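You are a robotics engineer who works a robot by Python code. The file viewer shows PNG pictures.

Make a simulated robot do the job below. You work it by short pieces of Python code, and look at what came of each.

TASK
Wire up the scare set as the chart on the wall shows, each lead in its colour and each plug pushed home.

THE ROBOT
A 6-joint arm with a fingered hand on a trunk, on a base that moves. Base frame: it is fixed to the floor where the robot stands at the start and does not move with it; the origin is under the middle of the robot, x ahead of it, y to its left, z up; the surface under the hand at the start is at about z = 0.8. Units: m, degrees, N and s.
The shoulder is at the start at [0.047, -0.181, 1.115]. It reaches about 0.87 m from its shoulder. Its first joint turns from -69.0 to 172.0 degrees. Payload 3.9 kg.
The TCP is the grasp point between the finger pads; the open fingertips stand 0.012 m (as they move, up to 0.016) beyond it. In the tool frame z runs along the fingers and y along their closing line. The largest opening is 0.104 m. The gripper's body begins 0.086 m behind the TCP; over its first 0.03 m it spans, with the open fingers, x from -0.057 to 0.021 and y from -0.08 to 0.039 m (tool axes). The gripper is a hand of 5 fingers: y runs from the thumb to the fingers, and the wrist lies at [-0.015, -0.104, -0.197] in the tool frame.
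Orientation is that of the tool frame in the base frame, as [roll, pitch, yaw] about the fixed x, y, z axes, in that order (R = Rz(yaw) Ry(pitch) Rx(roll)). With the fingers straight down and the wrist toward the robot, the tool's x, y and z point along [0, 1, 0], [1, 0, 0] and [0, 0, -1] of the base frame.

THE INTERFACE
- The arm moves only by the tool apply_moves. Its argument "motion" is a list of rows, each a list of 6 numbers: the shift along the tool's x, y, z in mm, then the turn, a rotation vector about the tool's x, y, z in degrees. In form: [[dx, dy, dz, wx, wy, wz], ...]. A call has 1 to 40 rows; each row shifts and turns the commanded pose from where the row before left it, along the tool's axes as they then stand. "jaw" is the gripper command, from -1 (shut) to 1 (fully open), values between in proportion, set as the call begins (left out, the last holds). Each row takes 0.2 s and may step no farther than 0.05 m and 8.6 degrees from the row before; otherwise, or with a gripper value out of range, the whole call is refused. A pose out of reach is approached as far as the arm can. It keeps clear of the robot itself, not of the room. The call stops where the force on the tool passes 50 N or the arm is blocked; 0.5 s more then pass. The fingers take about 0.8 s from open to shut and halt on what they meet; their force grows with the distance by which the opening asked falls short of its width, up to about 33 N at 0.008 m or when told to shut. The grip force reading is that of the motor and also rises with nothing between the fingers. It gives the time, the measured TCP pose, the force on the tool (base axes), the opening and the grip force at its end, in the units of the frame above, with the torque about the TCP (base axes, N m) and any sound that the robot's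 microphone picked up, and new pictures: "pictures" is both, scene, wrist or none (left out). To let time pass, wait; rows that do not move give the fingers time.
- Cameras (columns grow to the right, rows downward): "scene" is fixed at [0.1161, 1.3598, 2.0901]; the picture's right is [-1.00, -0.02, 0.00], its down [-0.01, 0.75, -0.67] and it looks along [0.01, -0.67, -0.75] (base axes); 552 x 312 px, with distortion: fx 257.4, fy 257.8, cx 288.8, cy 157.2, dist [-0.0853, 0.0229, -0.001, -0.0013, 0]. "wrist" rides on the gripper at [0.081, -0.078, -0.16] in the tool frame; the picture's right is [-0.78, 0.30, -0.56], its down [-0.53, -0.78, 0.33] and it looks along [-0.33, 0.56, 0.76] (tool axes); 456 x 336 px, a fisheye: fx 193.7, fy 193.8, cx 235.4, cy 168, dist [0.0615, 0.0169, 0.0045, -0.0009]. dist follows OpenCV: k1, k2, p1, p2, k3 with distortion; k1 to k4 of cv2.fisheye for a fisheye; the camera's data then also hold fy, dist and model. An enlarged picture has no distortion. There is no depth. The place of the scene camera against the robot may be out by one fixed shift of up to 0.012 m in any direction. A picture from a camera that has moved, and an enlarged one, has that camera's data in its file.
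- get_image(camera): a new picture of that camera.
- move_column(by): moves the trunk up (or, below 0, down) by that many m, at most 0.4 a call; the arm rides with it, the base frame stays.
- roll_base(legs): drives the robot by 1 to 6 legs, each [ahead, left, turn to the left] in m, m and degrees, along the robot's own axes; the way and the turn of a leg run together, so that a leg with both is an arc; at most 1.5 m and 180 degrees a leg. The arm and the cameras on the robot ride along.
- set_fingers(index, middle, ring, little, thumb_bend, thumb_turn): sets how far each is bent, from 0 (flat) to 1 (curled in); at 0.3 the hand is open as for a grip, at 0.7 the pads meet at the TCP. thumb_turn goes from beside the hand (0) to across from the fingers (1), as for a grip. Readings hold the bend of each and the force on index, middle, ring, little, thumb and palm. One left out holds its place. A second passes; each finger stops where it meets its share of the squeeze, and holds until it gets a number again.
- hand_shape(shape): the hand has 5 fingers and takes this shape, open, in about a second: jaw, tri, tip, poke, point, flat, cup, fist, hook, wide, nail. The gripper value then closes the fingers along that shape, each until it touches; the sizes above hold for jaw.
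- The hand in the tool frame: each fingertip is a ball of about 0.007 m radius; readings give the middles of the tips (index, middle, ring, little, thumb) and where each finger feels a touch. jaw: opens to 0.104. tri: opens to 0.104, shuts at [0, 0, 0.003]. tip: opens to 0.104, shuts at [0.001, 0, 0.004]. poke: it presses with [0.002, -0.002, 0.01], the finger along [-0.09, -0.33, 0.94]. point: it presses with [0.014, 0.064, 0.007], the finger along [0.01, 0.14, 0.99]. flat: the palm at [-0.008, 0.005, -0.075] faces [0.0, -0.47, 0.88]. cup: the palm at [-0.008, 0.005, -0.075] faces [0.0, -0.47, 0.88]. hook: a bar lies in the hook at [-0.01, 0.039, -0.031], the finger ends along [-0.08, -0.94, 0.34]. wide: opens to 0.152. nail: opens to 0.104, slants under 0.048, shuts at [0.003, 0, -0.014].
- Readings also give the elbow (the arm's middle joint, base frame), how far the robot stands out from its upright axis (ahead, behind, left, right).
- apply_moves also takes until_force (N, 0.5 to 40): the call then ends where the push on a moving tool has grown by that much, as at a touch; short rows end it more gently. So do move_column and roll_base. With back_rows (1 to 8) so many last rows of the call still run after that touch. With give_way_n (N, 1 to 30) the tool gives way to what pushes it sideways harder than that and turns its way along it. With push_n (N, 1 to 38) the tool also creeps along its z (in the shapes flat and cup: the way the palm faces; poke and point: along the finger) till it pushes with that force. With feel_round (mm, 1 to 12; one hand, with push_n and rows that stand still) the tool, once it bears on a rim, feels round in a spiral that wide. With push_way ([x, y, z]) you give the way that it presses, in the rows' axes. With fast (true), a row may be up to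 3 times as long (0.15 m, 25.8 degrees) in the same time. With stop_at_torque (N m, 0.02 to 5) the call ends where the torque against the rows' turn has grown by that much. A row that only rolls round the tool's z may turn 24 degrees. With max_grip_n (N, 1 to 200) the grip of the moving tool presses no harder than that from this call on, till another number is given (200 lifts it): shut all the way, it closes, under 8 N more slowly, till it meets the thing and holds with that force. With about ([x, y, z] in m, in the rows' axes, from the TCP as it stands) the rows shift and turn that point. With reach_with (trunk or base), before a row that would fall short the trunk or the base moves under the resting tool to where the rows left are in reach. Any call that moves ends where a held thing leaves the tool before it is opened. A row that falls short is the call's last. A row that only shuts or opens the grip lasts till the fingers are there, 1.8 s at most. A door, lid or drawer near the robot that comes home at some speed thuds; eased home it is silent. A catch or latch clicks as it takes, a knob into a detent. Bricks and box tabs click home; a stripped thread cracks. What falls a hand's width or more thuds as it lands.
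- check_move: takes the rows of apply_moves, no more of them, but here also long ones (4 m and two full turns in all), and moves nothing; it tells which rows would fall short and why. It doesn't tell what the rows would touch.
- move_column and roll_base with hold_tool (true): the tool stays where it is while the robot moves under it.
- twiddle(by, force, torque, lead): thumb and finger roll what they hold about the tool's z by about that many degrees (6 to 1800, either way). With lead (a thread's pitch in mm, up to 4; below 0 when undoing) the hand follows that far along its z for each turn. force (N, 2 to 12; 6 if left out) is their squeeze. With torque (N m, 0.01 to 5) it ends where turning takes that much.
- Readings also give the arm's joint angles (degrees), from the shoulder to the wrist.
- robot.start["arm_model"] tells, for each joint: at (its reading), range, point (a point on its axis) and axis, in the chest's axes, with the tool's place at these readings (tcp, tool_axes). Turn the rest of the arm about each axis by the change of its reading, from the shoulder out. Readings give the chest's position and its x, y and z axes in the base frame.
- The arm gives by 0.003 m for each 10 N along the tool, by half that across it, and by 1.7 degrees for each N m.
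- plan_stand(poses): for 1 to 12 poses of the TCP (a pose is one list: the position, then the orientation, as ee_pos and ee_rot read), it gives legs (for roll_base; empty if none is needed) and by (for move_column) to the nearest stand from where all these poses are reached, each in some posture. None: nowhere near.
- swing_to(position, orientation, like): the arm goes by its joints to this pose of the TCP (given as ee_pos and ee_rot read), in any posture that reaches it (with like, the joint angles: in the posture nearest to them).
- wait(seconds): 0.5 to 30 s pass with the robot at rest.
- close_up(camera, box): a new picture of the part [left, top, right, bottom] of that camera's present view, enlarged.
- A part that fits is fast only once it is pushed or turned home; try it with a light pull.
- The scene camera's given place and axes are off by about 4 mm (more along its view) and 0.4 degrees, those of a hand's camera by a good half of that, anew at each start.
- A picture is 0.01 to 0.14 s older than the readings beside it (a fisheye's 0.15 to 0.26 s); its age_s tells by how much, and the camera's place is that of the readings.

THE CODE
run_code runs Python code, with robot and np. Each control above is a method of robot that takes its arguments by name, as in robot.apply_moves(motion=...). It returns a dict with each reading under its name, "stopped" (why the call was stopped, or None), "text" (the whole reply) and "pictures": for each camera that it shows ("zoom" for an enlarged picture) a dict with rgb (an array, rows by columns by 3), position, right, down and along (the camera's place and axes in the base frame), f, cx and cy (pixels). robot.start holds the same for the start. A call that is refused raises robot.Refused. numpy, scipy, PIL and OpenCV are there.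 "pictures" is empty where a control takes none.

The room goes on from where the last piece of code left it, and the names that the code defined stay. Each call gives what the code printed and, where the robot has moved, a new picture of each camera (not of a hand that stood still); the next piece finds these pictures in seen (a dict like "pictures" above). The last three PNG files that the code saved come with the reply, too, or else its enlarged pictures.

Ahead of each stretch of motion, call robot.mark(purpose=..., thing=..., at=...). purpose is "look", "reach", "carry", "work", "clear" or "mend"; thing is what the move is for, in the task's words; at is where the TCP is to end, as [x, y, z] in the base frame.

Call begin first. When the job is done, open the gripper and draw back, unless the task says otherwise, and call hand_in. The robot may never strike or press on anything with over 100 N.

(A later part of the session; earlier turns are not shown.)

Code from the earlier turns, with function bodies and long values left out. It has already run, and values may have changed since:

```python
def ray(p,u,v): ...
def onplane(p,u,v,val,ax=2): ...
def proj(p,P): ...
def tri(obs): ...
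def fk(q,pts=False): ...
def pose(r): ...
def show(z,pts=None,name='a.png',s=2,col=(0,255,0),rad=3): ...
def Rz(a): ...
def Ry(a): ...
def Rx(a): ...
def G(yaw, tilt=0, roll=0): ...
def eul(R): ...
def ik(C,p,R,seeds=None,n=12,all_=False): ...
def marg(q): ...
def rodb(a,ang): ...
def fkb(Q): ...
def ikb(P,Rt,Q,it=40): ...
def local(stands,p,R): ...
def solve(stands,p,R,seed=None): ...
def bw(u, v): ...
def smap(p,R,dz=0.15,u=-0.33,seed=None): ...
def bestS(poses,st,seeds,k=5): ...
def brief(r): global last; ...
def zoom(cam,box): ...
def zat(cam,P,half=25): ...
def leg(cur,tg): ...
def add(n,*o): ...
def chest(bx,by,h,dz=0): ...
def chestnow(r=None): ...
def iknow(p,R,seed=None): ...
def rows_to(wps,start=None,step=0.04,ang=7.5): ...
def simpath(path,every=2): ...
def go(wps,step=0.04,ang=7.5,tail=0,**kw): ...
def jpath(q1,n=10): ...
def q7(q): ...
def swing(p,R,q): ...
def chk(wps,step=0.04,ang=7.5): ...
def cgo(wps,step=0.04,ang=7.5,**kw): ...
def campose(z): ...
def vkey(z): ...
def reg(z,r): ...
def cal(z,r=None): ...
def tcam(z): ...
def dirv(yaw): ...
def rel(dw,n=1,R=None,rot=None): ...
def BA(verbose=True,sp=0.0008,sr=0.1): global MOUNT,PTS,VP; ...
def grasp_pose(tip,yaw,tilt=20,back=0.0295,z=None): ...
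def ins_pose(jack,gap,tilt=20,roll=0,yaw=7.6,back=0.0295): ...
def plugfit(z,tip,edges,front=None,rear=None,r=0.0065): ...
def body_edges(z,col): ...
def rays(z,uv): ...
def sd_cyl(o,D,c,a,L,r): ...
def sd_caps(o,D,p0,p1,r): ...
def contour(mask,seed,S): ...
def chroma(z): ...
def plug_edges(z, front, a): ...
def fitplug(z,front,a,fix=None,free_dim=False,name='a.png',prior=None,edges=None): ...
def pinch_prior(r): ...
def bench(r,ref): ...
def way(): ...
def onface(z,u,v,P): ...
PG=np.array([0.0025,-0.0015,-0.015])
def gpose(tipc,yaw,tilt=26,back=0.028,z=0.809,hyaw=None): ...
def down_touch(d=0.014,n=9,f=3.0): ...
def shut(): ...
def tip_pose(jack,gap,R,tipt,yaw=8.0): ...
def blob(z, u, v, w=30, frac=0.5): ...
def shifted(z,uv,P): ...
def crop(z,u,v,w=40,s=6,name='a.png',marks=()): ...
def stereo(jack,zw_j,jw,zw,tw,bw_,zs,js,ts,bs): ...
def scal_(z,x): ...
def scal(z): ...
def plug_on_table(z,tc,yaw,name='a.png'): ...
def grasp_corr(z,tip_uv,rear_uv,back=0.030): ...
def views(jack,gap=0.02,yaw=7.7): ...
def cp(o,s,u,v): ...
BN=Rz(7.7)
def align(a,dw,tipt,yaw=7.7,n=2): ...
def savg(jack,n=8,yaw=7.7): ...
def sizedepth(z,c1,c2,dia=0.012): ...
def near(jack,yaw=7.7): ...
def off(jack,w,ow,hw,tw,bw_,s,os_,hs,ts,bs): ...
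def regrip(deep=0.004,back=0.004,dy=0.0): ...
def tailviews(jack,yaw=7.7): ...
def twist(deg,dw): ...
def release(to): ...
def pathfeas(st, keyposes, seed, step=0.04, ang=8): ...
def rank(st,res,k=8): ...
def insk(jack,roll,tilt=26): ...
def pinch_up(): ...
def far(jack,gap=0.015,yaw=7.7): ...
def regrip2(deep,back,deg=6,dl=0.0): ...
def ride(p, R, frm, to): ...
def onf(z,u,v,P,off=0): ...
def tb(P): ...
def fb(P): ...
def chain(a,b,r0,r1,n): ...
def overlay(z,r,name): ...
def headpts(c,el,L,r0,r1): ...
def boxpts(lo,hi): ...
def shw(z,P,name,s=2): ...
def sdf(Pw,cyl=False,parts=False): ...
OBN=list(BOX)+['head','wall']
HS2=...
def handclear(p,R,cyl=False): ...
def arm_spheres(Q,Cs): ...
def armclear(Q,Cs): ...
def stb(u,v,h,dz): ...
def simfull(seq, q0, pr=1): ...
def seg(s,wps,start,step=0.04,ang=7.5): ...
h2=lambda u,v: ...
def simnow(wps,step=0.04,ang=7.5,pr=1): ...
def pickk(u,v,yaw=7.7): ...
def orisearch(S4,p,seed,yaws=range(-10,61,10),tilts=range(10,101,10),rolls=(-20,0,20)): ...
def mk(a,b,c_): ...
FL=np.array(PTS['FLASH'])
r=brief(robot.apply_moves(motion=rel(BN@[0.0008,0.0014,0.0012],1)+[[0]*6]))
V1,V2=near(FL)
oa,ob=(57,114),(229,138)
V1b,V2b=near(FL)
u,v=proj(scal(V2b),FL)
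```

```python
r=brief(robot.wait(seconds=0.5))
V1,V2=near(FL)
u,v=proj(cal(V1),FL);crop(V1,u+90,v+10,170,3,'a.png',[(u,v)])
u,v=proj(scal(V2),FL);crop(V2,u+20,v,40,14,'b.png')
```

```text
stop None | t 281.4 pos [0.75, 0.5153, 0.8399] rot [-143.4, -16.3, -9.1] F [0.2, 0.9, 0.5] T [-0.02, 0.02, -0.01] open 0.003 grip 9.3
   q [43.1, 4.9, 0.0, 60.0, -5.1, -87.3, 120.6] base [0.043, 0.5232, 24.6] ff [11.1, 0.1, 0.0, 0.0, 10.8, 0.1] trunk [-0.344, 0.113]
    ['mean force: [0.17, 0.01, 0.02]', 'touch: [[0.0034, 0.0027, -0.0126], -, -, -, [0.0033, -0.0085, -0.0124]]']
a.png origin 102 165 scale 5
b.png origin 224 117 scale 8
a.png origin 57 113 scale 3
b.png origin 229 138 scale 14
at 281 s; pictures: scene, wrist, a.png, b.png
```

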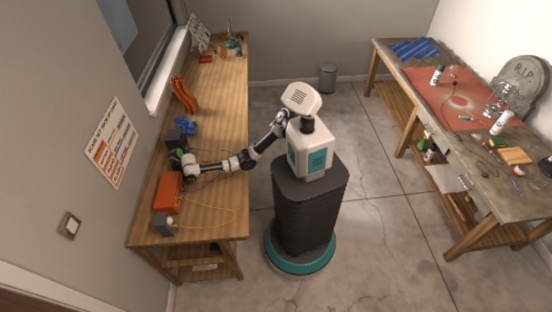

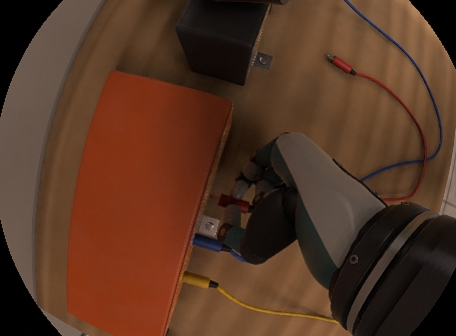

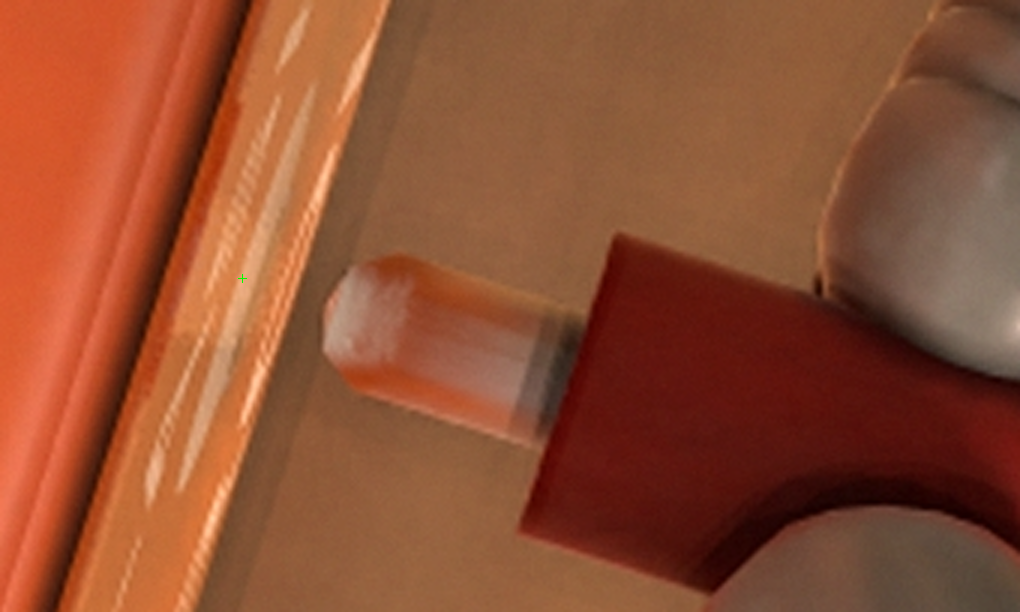

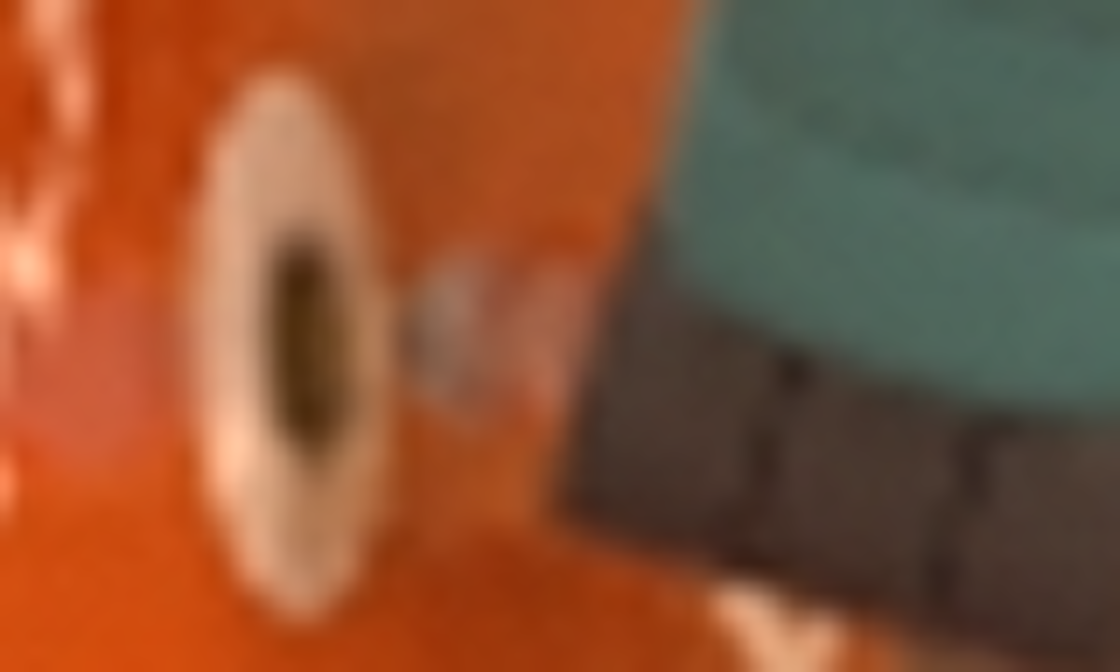

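```python
ref=last
robot.mark(purpose='work',thing='red plug into the FLASH jack',at=(pose(last)[0]+BN@[0.012,0,0]).tolist())
r=brief(robot.apply_moves(motion=rel(BN@[0.001,0.0002,0.0002],1)+rel(BN@[0.012,0,0],10),until_force=6));print(bench(r,ref),r['fingertips'])
r=brief(robot.wait(seconds=0.5))
w,s=tailviews(FL)
```

```text
stop stopped in row 9: the force on the tool changed by as much as was asked; the commanded pose now lies on the row's line, as far along as the tool got | t 283.7 pos [0.759, 0.5169, 0.8396] rot [-143.5, -16.3, -9.0] F [-1.5, 0.2, 0.3] T [0.0, -0.04, 0.03] open 0.0028 grip 19.6
   q [44.8, 5.0, 0.0, 56.9, -5.1, -85.8, 120.5] base [0.043, 0.5232, 24.6] ff [19.2, 0.0, 0.1, 0.0, 19.7, 0.0] trunk [-0.344, 0.113]
    ['touch: [[0.003, 0.0027, -0.0098], -, -, -, [0.0042, -0.0085, -0.0104]]', "joints allow a turn about the tool's z of: [30.0, -170.0]"]
(array([ 9.1,  0.4, -0.3]), array([-1.5,  0.4,  0.3])) [[0.0039, 0.0074, -0.0125], [-0.0081, -0.0032, -0.0586], [-0.025, -0.0034, -0.0661], [-0.0367, -0.005, -0.0712], [0.0018, -0.0132, -0.0145]]
stop None | t 284.2 pos [0.7567, 0.5165, 0.8377] rot [-143.6, -16.2, -9.0] F [-3.0, 1.0, -2.5] T [0.0, -0.02, 0.02] open 0.003 grip 12.4
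   q [44.8, 5.0, 0.0, 56.9, -5.1, -86.0, 120.5] base [0.043, 0.5232, 24.6] ff [12.0, 0.1, 0.1, 0.0, 11.5, 0.1] trunk [-0.344, 0.113]
    ['mean force: [-1.75, 0.85, 0.0]', 'touch: [[0.0056, 0.0034, -0.0108], -, -, -, [0.0052, -0.0089, -0.0105]]']
b.png origin 213 104 scale 7
at 284 s; pictures: scene, wrist, a.png, b.png
```

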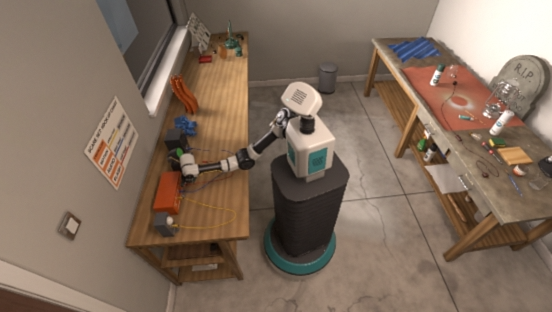

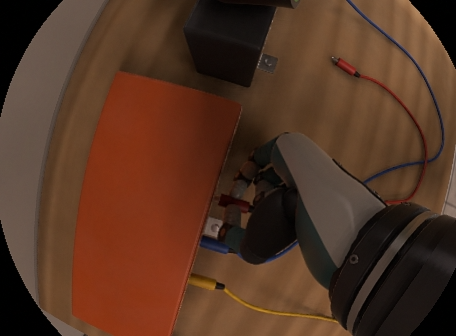

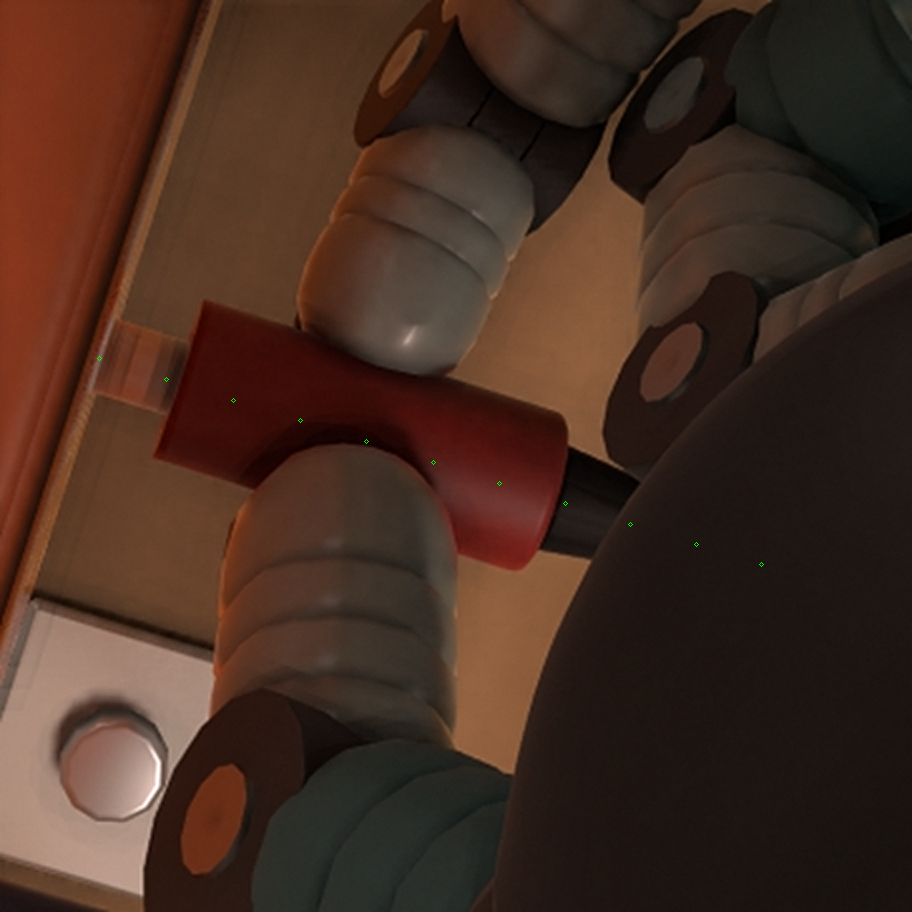

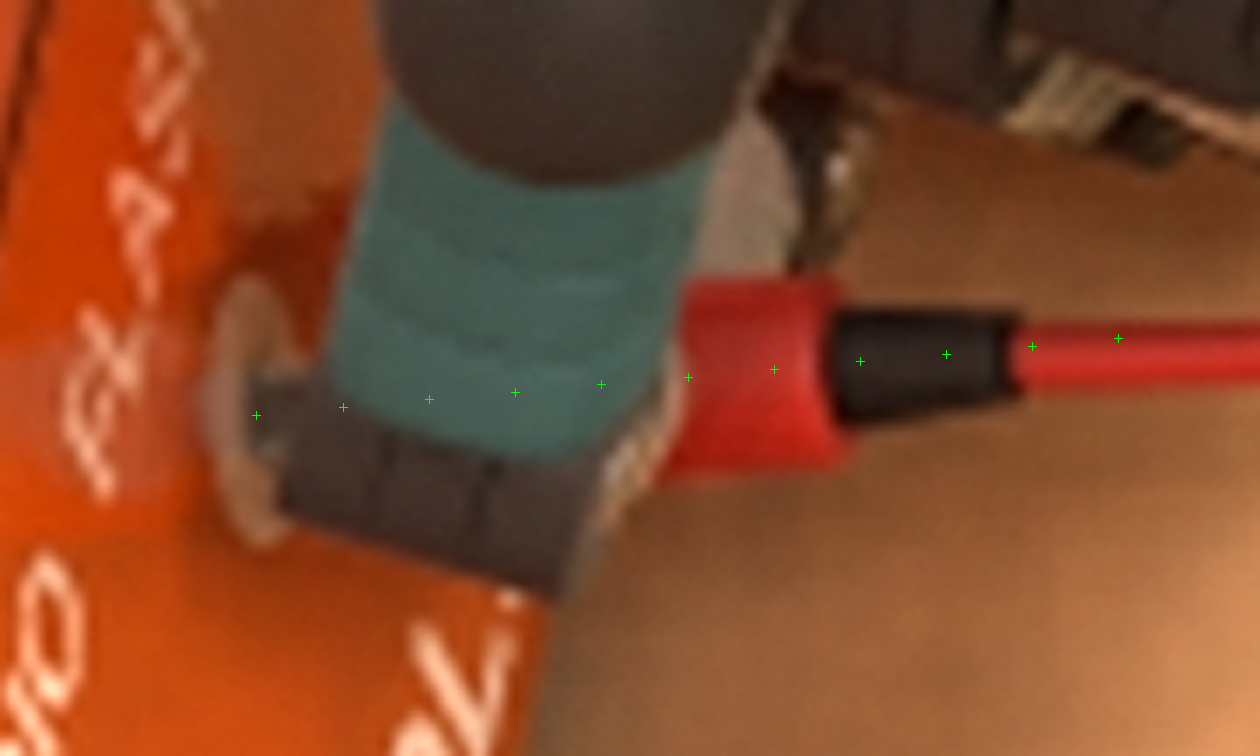

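```python
ref=last
r=brief(robot.apply_moves(motion=rel(BN@[0.0075,0.0011,0.0002],6),until_force=13));print(bench(r,ref),r['fingertips'])
w,s=tailviews(FL)
```

```text
stop None | t 285.9 pos [0.7604, 0.5177, 0.8383] rot [-143.6, -16.0, -9.1] F [-12.7, -1.5, 0.2] T [0.01, -0.17, -0.01] open 0.0024 grip 20.0
   q [46.4, 4.9, 0.0, 53.8, -5.1, -84.9, 120.6] base [0.0429, 0.5232, 24.6] ff [20.3, 0.1, 0.0, 0.0, 19.7, 0.0] trunk [-0.344, 0.113]
    ['touch: [[0.0033, 0.0031, -0.0105], -, -, -, [0.004, -0.0083, -0.0103]]', "joints allow a turn about the tool's z of: [30.0, -170.0]"]
(array([3.8, 0.7, 0.6]), array([-12.8,   0.2,   0.2])) [[0.0035, 0.0076, -0.0127], [-0.0074, -0.0033, -0.0593], [-0.0254, -0.0045, -0.0654], [-0.0367, -0.005, -0.0712], [0.0015, -0.0127, -0.0157]]
b.png origin 213 104 scale 7
at 286 s; pictures: scene, wrist, a.png, b.png
```

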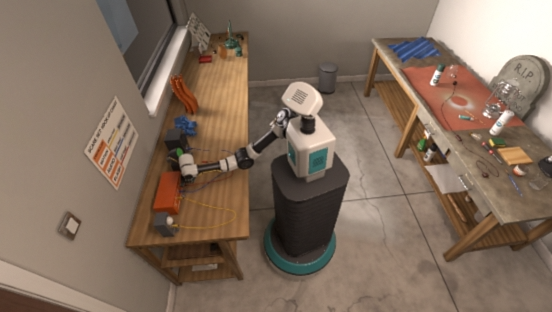

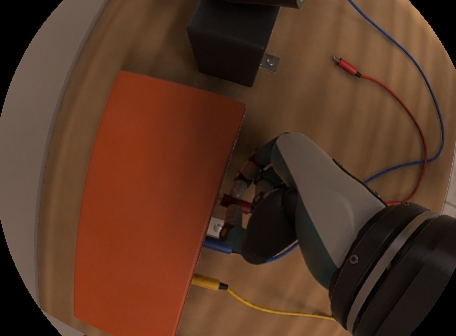

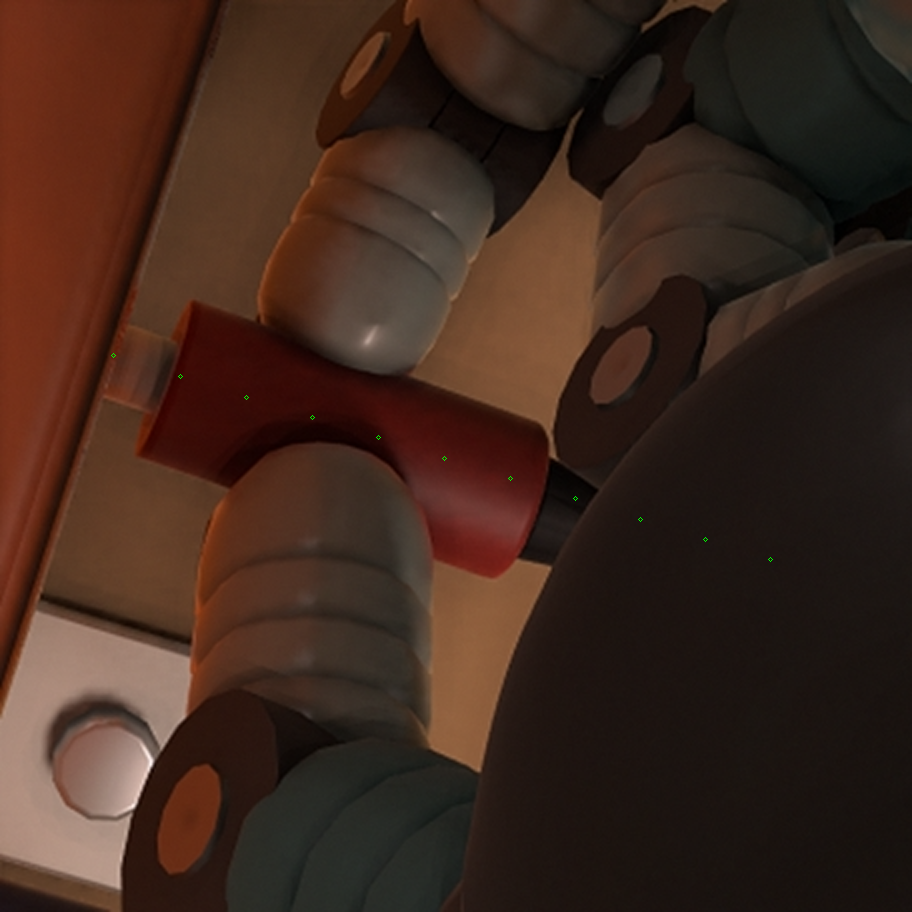

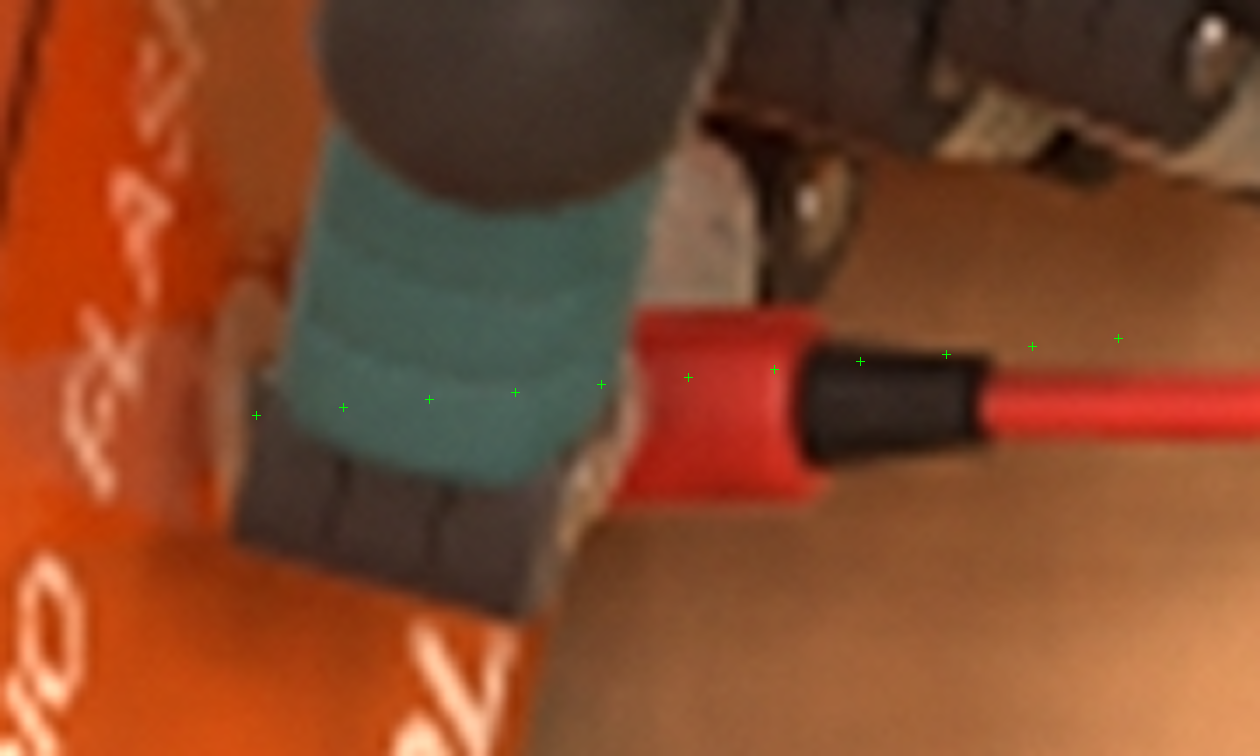

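```python
ref=last
r=brief(robot.apply_moves(motion=rel(BN@[0.002,-0.0005,0.0012],2)+rel(BN@[0.006,0.0003,0.0004],4),until_force=12));print(bench(r,ref),r['fingertips'])
w,s=tailviews(FL)
```

```text
stop None | t 287.7 pos [0.7666, 0.5181, 0.8389] rot [-143.7, -15.8, -9.1] F [-16.8, -1.7, -0.4] T [0.03, -0.17, -0.08] open 0.0024 grip 20.2
   q [48.3, 5.1, 0.0, 50.5, -5.1, -83.6, 120.5] base [0.0428, 0.5232, 24.6] ff [21.9, 0.0, 0.1, 0.0, 21.3, 0.0] trunk [-0.344, 0.113]
    ['touch: [[0.003, 0.0034, -0.01], -, -, -, [0.0034, -0.008, -0.0102]]', "joints allow a turn about the tool's z of: [20.0, -160.0]", 'heard: snap']
(array([ 6.2, -0.4,  0.6]), array([-16.9,   0.6,  -0.4])) [[0.0035, 0.0076, -0.0127], [-0.0074, -0.0033, -0.0593], [-0.0254, -0.0045, -0.0654], [-0.0367, -0.005, -0.0712], [0.0, -0.0121, -0.0156]]
b.png origin 213 104 scale 7
at 288 s; pictures: scene, wrist, a.png, b.png
```

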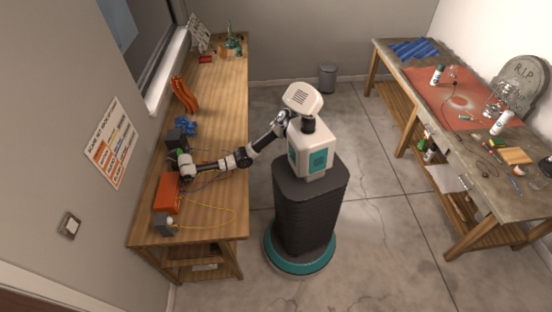

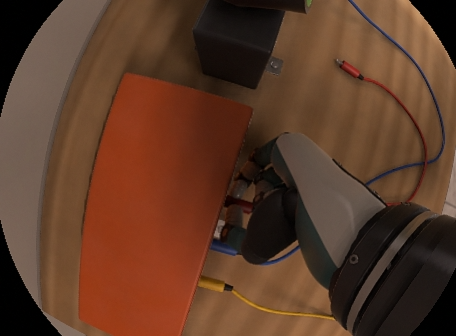

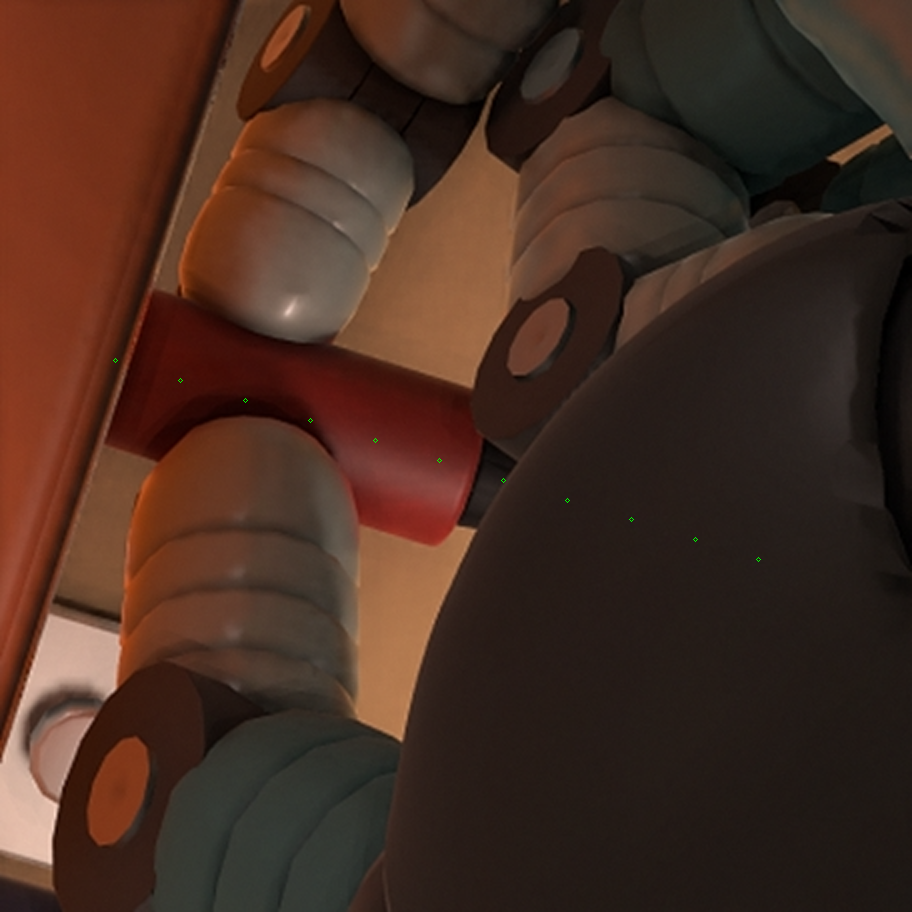

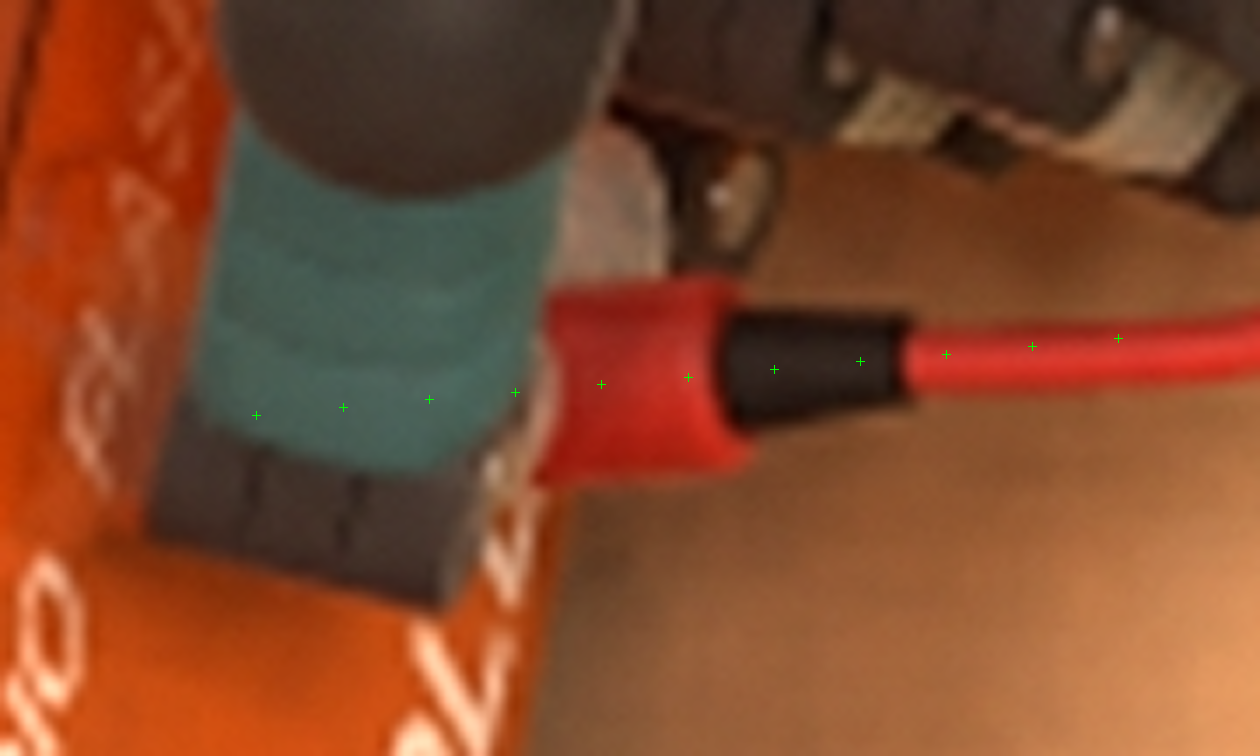

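```python
ref=last
robot.mark(purpose='work',thing='light pull on the red plug in FLASH',at=(pose(last)[0]+BN@[-0.003,0,0]).tolist())
r=brief(robot.apply_moves(motion=rel(BN@[-0.008,-0.001,0],4)+[[0]*6]*2));print(bench(r,ref),r['fingertips'])
w,s=tailviews(FL)
w2=zat('wrist',fb([-0.11,-0.03,0.006]),26);W2=cal(w2);show(W2,None,'c.png',2)
```

```text
stop None | t 288.9 pos [0.7661, 0.5177, 0.8391] rot [-143.5, -16.0, -9.0] F [-0.6, 0.7, -2.4] T [-0.01, 0.0, 0.02] open 0.0019 grip 19.5
   q [46.9, 5.2, 0.0, 53.4, -5.0, -84.6, 120.5] base [0.0431, 0.5232, 24.6] ff [19.8, 0.0, 0.1, 0.1, 19.4, 0.0] trunk [-0.344, 0.113]
    ['mean force: [-2.14, 0.39, -1.65]', 'touch: [[0.0032, 0.0033, -0.0091], -, -, -, [0.0027, -0.0077, -0.01]]', "joints allow a turn about the tool's z of: [30.0, -170.0]"]
(array([-0.5, -0.3,  0.2]), array([-0.5,  0.8, -2.4])) [[0.0049, 0.007, -0.0114], [-0.0074, -0.0033, -0.0593], [-0.0254, -0.0045, -0.0654], [-0.0367, -0.005, -0.0712], [0.0, -0.0121, -0.0156]]
b.png origin 213 104 scale 7
at 289 s; pictures: scene, wrist, a.png, b.png, c.png
```

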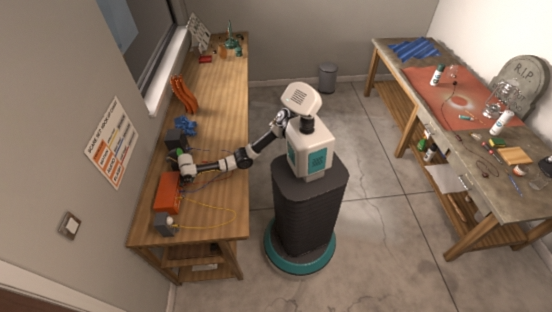

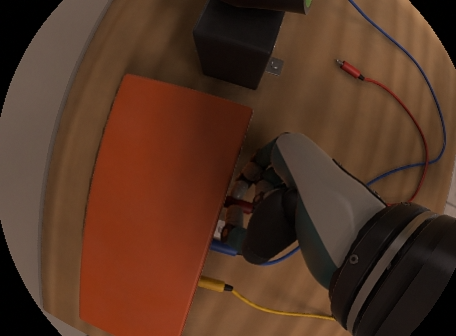

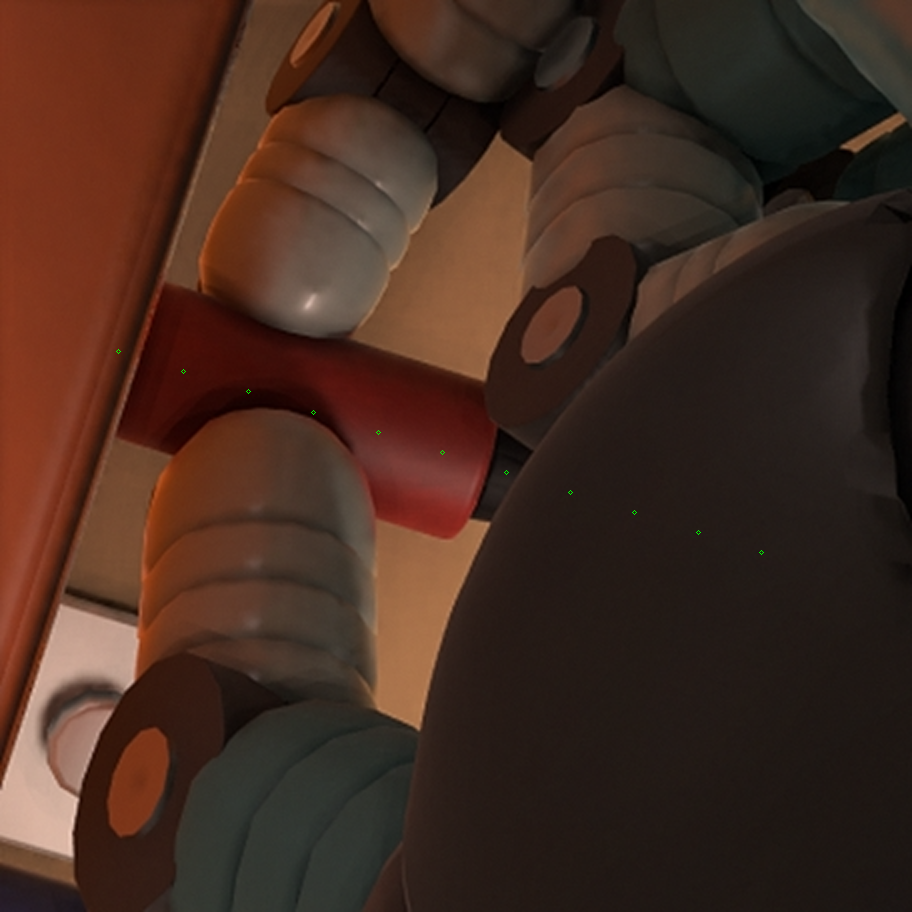

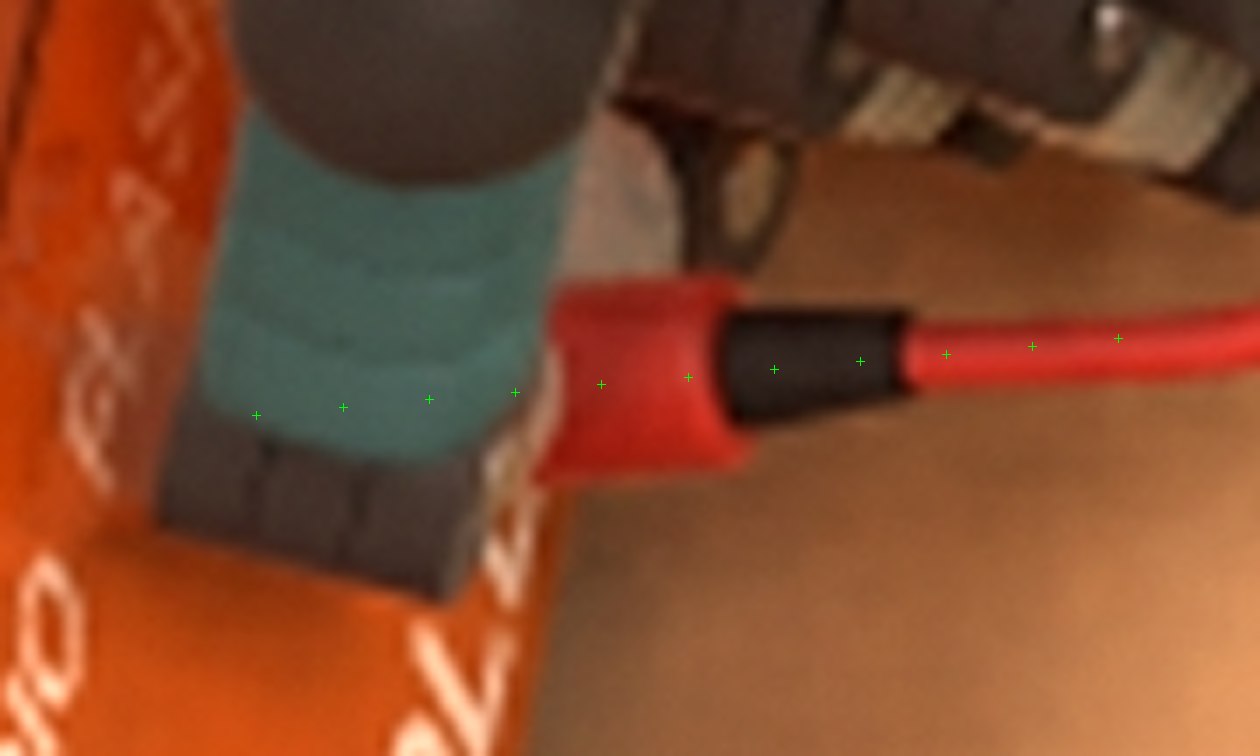

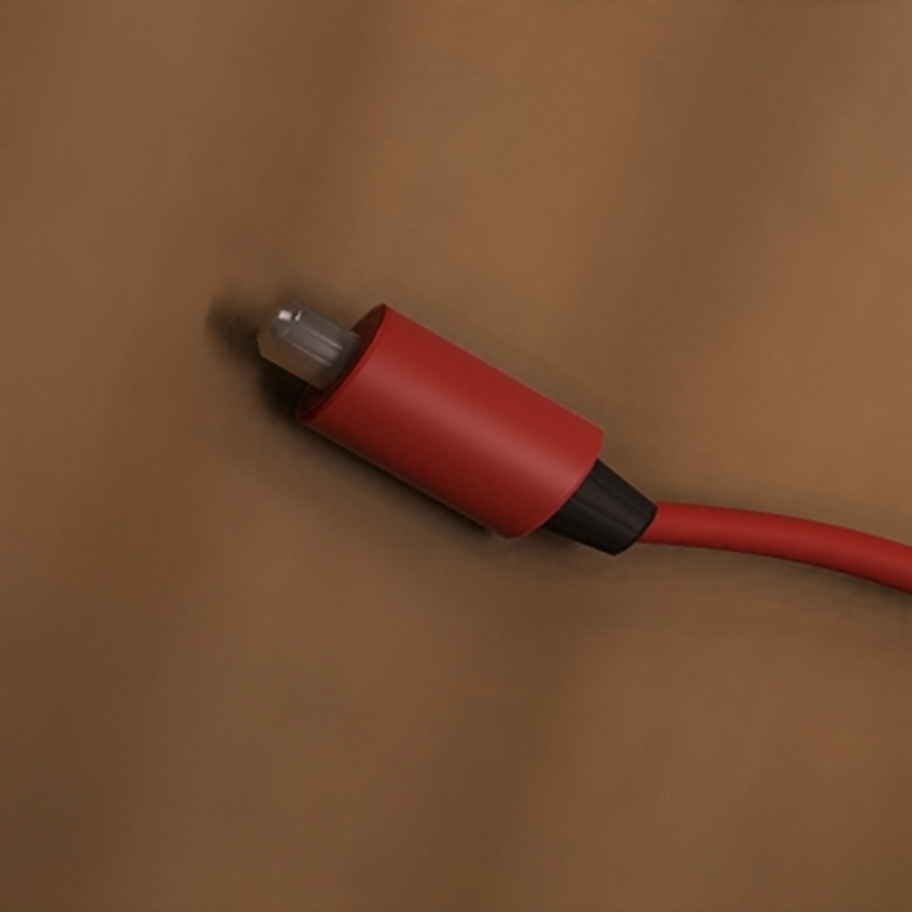

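```python
r=brief(robot.apply_moves(motion=rel(BN@[-0.003,-0.0003,-0.0005],2)+[[0]*6]*2));print(bench(r,ref),r['fingertips'])
w,s=tailviews(FL)
t2=onplane(W2,*h2(266,322),0.8062);f2=onplane(W2,*h2(340,362),0.8062);b2=onplane(W2,*h2(556,484),0.8062)
yaw2=np.degrees(np.arctan2(*(f2-b2)[[1,0]]));print(tb(t2),tb(f2),tb(b2),yaw2,np.linalg.norm(t2-f2),np.linalg.norm(f2-b2))
```

```text
stop None | t 289.8 pos [0.7642, 0.5166, 0.8395] rot [-143.4, -16.2, -9.1] F [4.5, 1.3, -1.5] T [0.0, 0.05, 0.04] open 0.0021 grip 20.3
   q [46.1, 5.1, 0.0, 54.9, -5.0, -85.1, 120.5] base [0.043, 0.5232, 24.6] ff [18.6, 0.0, 0.1, 0.0, 18.6, 0.1] trunk [-0.344, 0.113]
    ['mean force: [4.23, 1.67, -2.49]', 'touch: [[0.0028, 0.0036, -0.0097], -, -, -, [0.0039, -0.0089, -0.01]]', "joints allow a turn about the tool's z of: [30.0, -170.0]"]
(array([-2.6, -1.2,  0.6]), array([ 4.6,  0.7, -1.5])) [[0.0049, 0.007, -0.0114], [-0.0074, -0.0033, -0.0593], [-0.0254, -0.0045, -0.0654], [-0.0367, -0.005, -0.0712], [0.0022, -0.0129, -0.0155]]
b.png origin 213 104 scale 7
[-0.0904 -0.0438  0.0062] [-0.0996 -0.0426  0.0062] [-0.1272 -0.0383  0.0062] -1.0304379342987757 0.00935989809199967 0.02783606564632146
at 290 s; pictures: scene, wrist, a.png, b.png
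```

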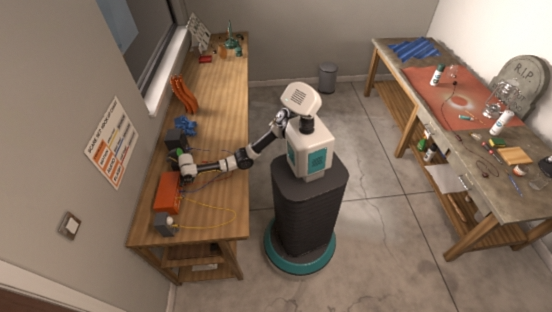

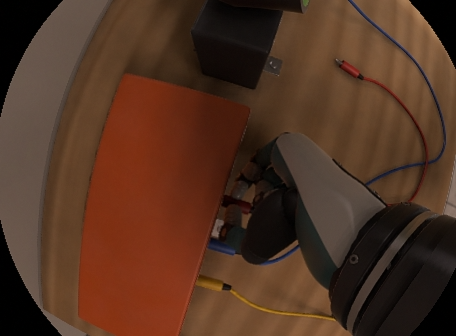

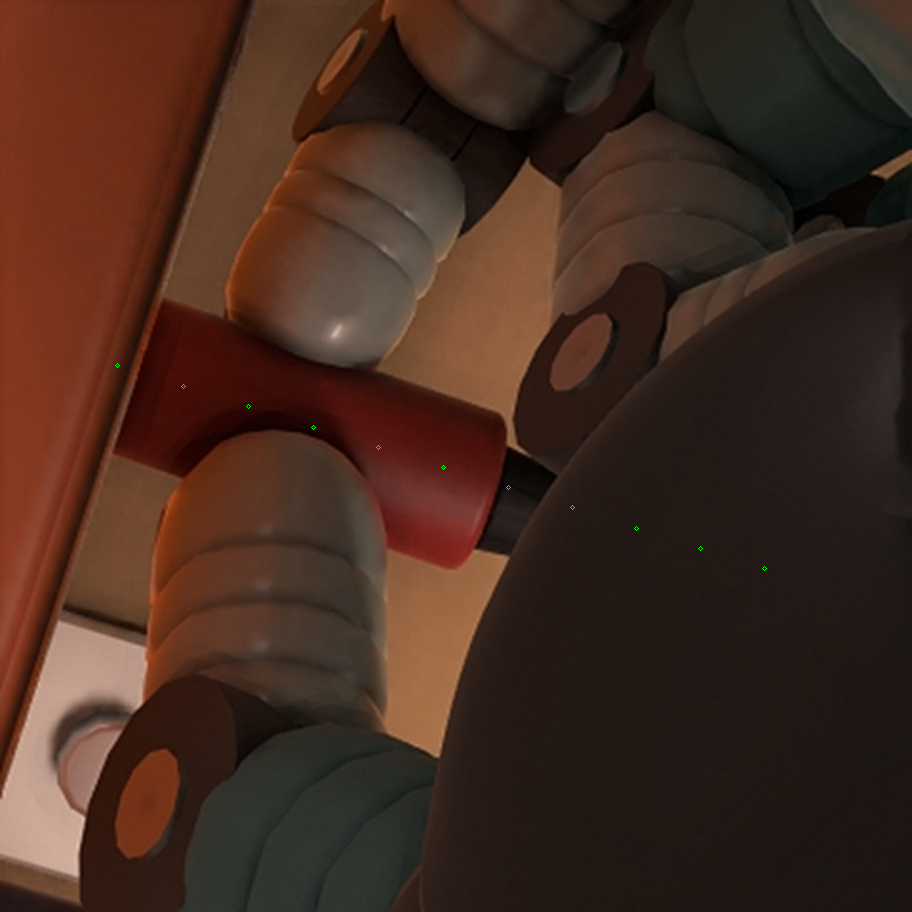

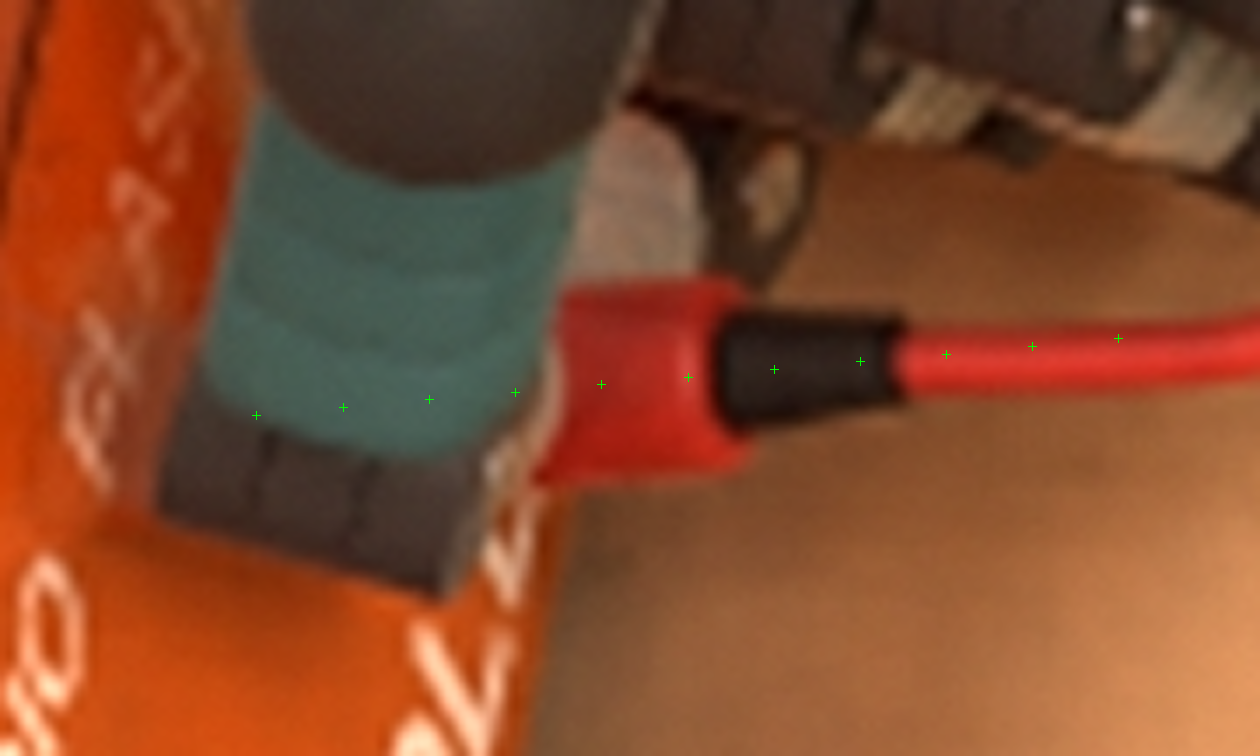

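```python
SP=np.array(PTS['spot']);cam_t=np.array([0.081,-0.078,-0.16])
for inh in(22.5,25):
  tt=np.array([0.003,-0.0035,-0.0115])+0.0235*np.array([np.cos(np.radians(inh)),-0.05,np.sin(np.radians(inh))])
  for rl in(35,45,50,55):
    R=G(5,inh,rl);out=[]
    for gap in(0.016,0.003,-0.011):
        p=tip_pose(SP,gap,R,tt,7.7);cm=p+R@cam_t
        ln=np.array([SP-0.001*dirv(7.7)+(cm-SP)*s_ for s_ in np.linspace(0.25,0.9,40)])
        sub=HS2[HS2[:,2]<-0.05];d=sdf(sub[:,:3]@R.T+p,False,True)-sub[:,3:4];i,j=np.unravel_index(d.argmin(),d.shape)
        out.append((tb(cm).round(3).tolist(),'los',int(sdf(ln,False,True)[:,4].min()*1000),int(d.min()*1000),OBN[j],sub[i,2].round(2).item()))
    print(inh,rl,out)
```

```text
22.5 35 [([-0.026, -0.035, 0.23], 'los', 0, 32, 'head', -0.07), ([-0.013, -0.035, 0.23], 'los', -4, 19, 'head', -0.07), ([0.001, -0.035, 0.23], 'los', -8, 5, 'head', -0.07)]
22.5 45 [([-0.027, -0.066, 0.221], 'los', 2, 31, 'spk', -0.17), ([-0.014, -0.066, 0.221], 'los', -1, 19, 'head', -0.07), ([-0.0, -0.066, 0.221], 'los', -3, 5, 'head', -0.07)]
22.5 50 [([-0.028, -0.08, 0.214], 'los', 7, 25, 'spk', -0.17), ([-0.015, -0.08, 0.214], 'los', 5, 19, 'spk', -0.17), ([-0.001, -0.08, 0.214], 'los', 4, 6, 'head', -0.07)]
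22.5 55 [([-0.029, -0.094, 0.207], 'los', 13, 19, 'spk', -0.17), ([-0.016, -0.094, 0.207], 'los', 12, 12, 'spk', -0.17), ([-0.002, -0.094, 0.207], 'los', 11, 8, 'head', -0.07)]
25 35 [([-0.033, -0.035, 0.23], 'los', 0, 34, 'head', -0.07), ([-0.02, -0.035, 0.23], 'los', -2, 21, 'head', -0.07), ([-0.006, -0.035, 0.23], 'los', -6, 7, 'head', -0.07)]
25 45 [([-0.035, -0.066, 0.221], 'los', 4, 35, 'head', -0.07), ([-0.022, -0.066, 0.221], 'los', 0, 22, 'head', -0.07), ([-0.008, -0.066, 0.221], 'los', -2, 8, 'head', -0.07)]
25 50 [([-0.035, -0.08, 0.215], 'los', 9, 30, 'spk', -0.17), ([-0.022, -0.08, 0.215], 'los', 6, 22, 'head', -0.07), ([-0.008, -0.08, 0.215], 'los', 4, 8, 'head', -0.07)]
25 55 [([-0.036, -0.094, 0.207], 'los', 14, 25, 'spk', -0.17), ([-0.023, -0.094, 0.207], 'los', 12, 16, 'spk', -0.17), ([-0.009, -0.094, 0.207], 'los', 11, 10, 'spk', -0.17)]
at 290 s; pictures: none, as the robot has not moved
```

```python
Rg=G(yaw2+0.5,28,0);c2=f2-0.0195*dirv(yaw2);c2[2]=0.809;pg=c2-Rg@PG
p,R=pose(last)
wp=[(fb([-0.065,0.09,0.062]),G(2,24,20)),(pg+[0,0.01,0.035],G(yaw2+1,28,3)),(pg+[0,0,0.011],Rg,0.014)]
simnow([(p+R@[-0.002,0,-0.02],R,0.012)]+wp,0.03,pr=3);assert chk([(p+R@[-0.002,0,-0.02],R,0.012)]+wp,0.03)
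robot.mark(purpose='clear',thing='red plug in FLASH',at=(p+R@[-0.002,0,-0.02]).tolist())
brief(robot.apply_moves(motion=[[0]*6],jaw=-0.55))
robot.mark(purpose='reach',thing='free red plug',at=pg.tolist())
p,R=pose(last)
r=cgo([(p+R@[-0.002,0,-0.02],R,0.012)]+wp,step=0.03,tail=2)
p,R=pose(last);w=zat('wrist',p+R@PG+[0,0,-0.01],45);W=cal(w);show(W,None,'a.png',2)
s=savg(FL,4);u,v=proj(scal(s),FL-0.02*dirv(7.7));crop(s,u,v,200,3,'b.png')
```

```text
0 [-0.015  0.169  0.047] [ 45.   6.  57.  -4. -87. 120.] e0.000 sv0.093 arm 137 (10, 'ctl')
3 [-0.05   0.115  0.06 ] [ 37.   7.  72. -13. -93. 118.] e0.000 sv0.120 arm 134 (45, 'ctl')
6 [-0.084  0.041  0.049] [ 28.  11.  79. -21. -93. 117.] e0.000 sv0.129 arm 106 (81, 'spot')
9 [-0.113 -0.032  0.03 ] [ 19.  16.  81. -26. -88. 120.] e0.000 sv0.127 arm 91 (105, 'head')
11 [-0.114 -0.042  0.006] [ 19.  16.  75. -29. -84. 122.] e0.000 sv0.122 arm 83 (94, 'head')
stop None | t 292.0 pos [0.7642, 0.5163, 0.8396] rot [-143.4, -16.1, -9.2] F [-0.3, -0.1, -0.6] T [-0.01, 0.03, 0.01] open 0.025 grip 0.0
   q [46.5, 5.1, 0.0, 54.1, -5.0, -84.9, 120.5] base [0.043, 0.5232, 24.6] ff [0.0, 0.0, 0.0, 0.0, 0.0, 0.0] trunk [-0.344, 0.113]
    ['mean force: [-0.31, 0.16, -0.23]', "joints allow a turn about the tool's z of: [30.0, -170.0]"]
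stop None | t 294.9 pos [0.6856, 0.2906, 0.806] rot [179.9, -27.9, -0.4] F [0.2, 0.0, 0.2] T [-0.01, -0.01, 0.0] open 0.0244 grip 0.1
   q [18.6, 15.2, 0.0, 76.6, -29.9, -85.4, 121.5] base [0.043, 0.5232, 24.6] ff [0.1, 0.0, 0.1, 0.1, 0.0, 0.0] trunk [-0.344, 0.113]
    ['mean force: [0.16, -0.44, -0.07]', "joints allow a turn about the tool's z of: [60.0, -270.0]"]
   err mm [-4.3  1.2  0.4] deg [-0.09  0.1   0.08]
b.png origin 98 38 scale 3
at 295 s; pictures: scene, wrist, a.png, b.png
```

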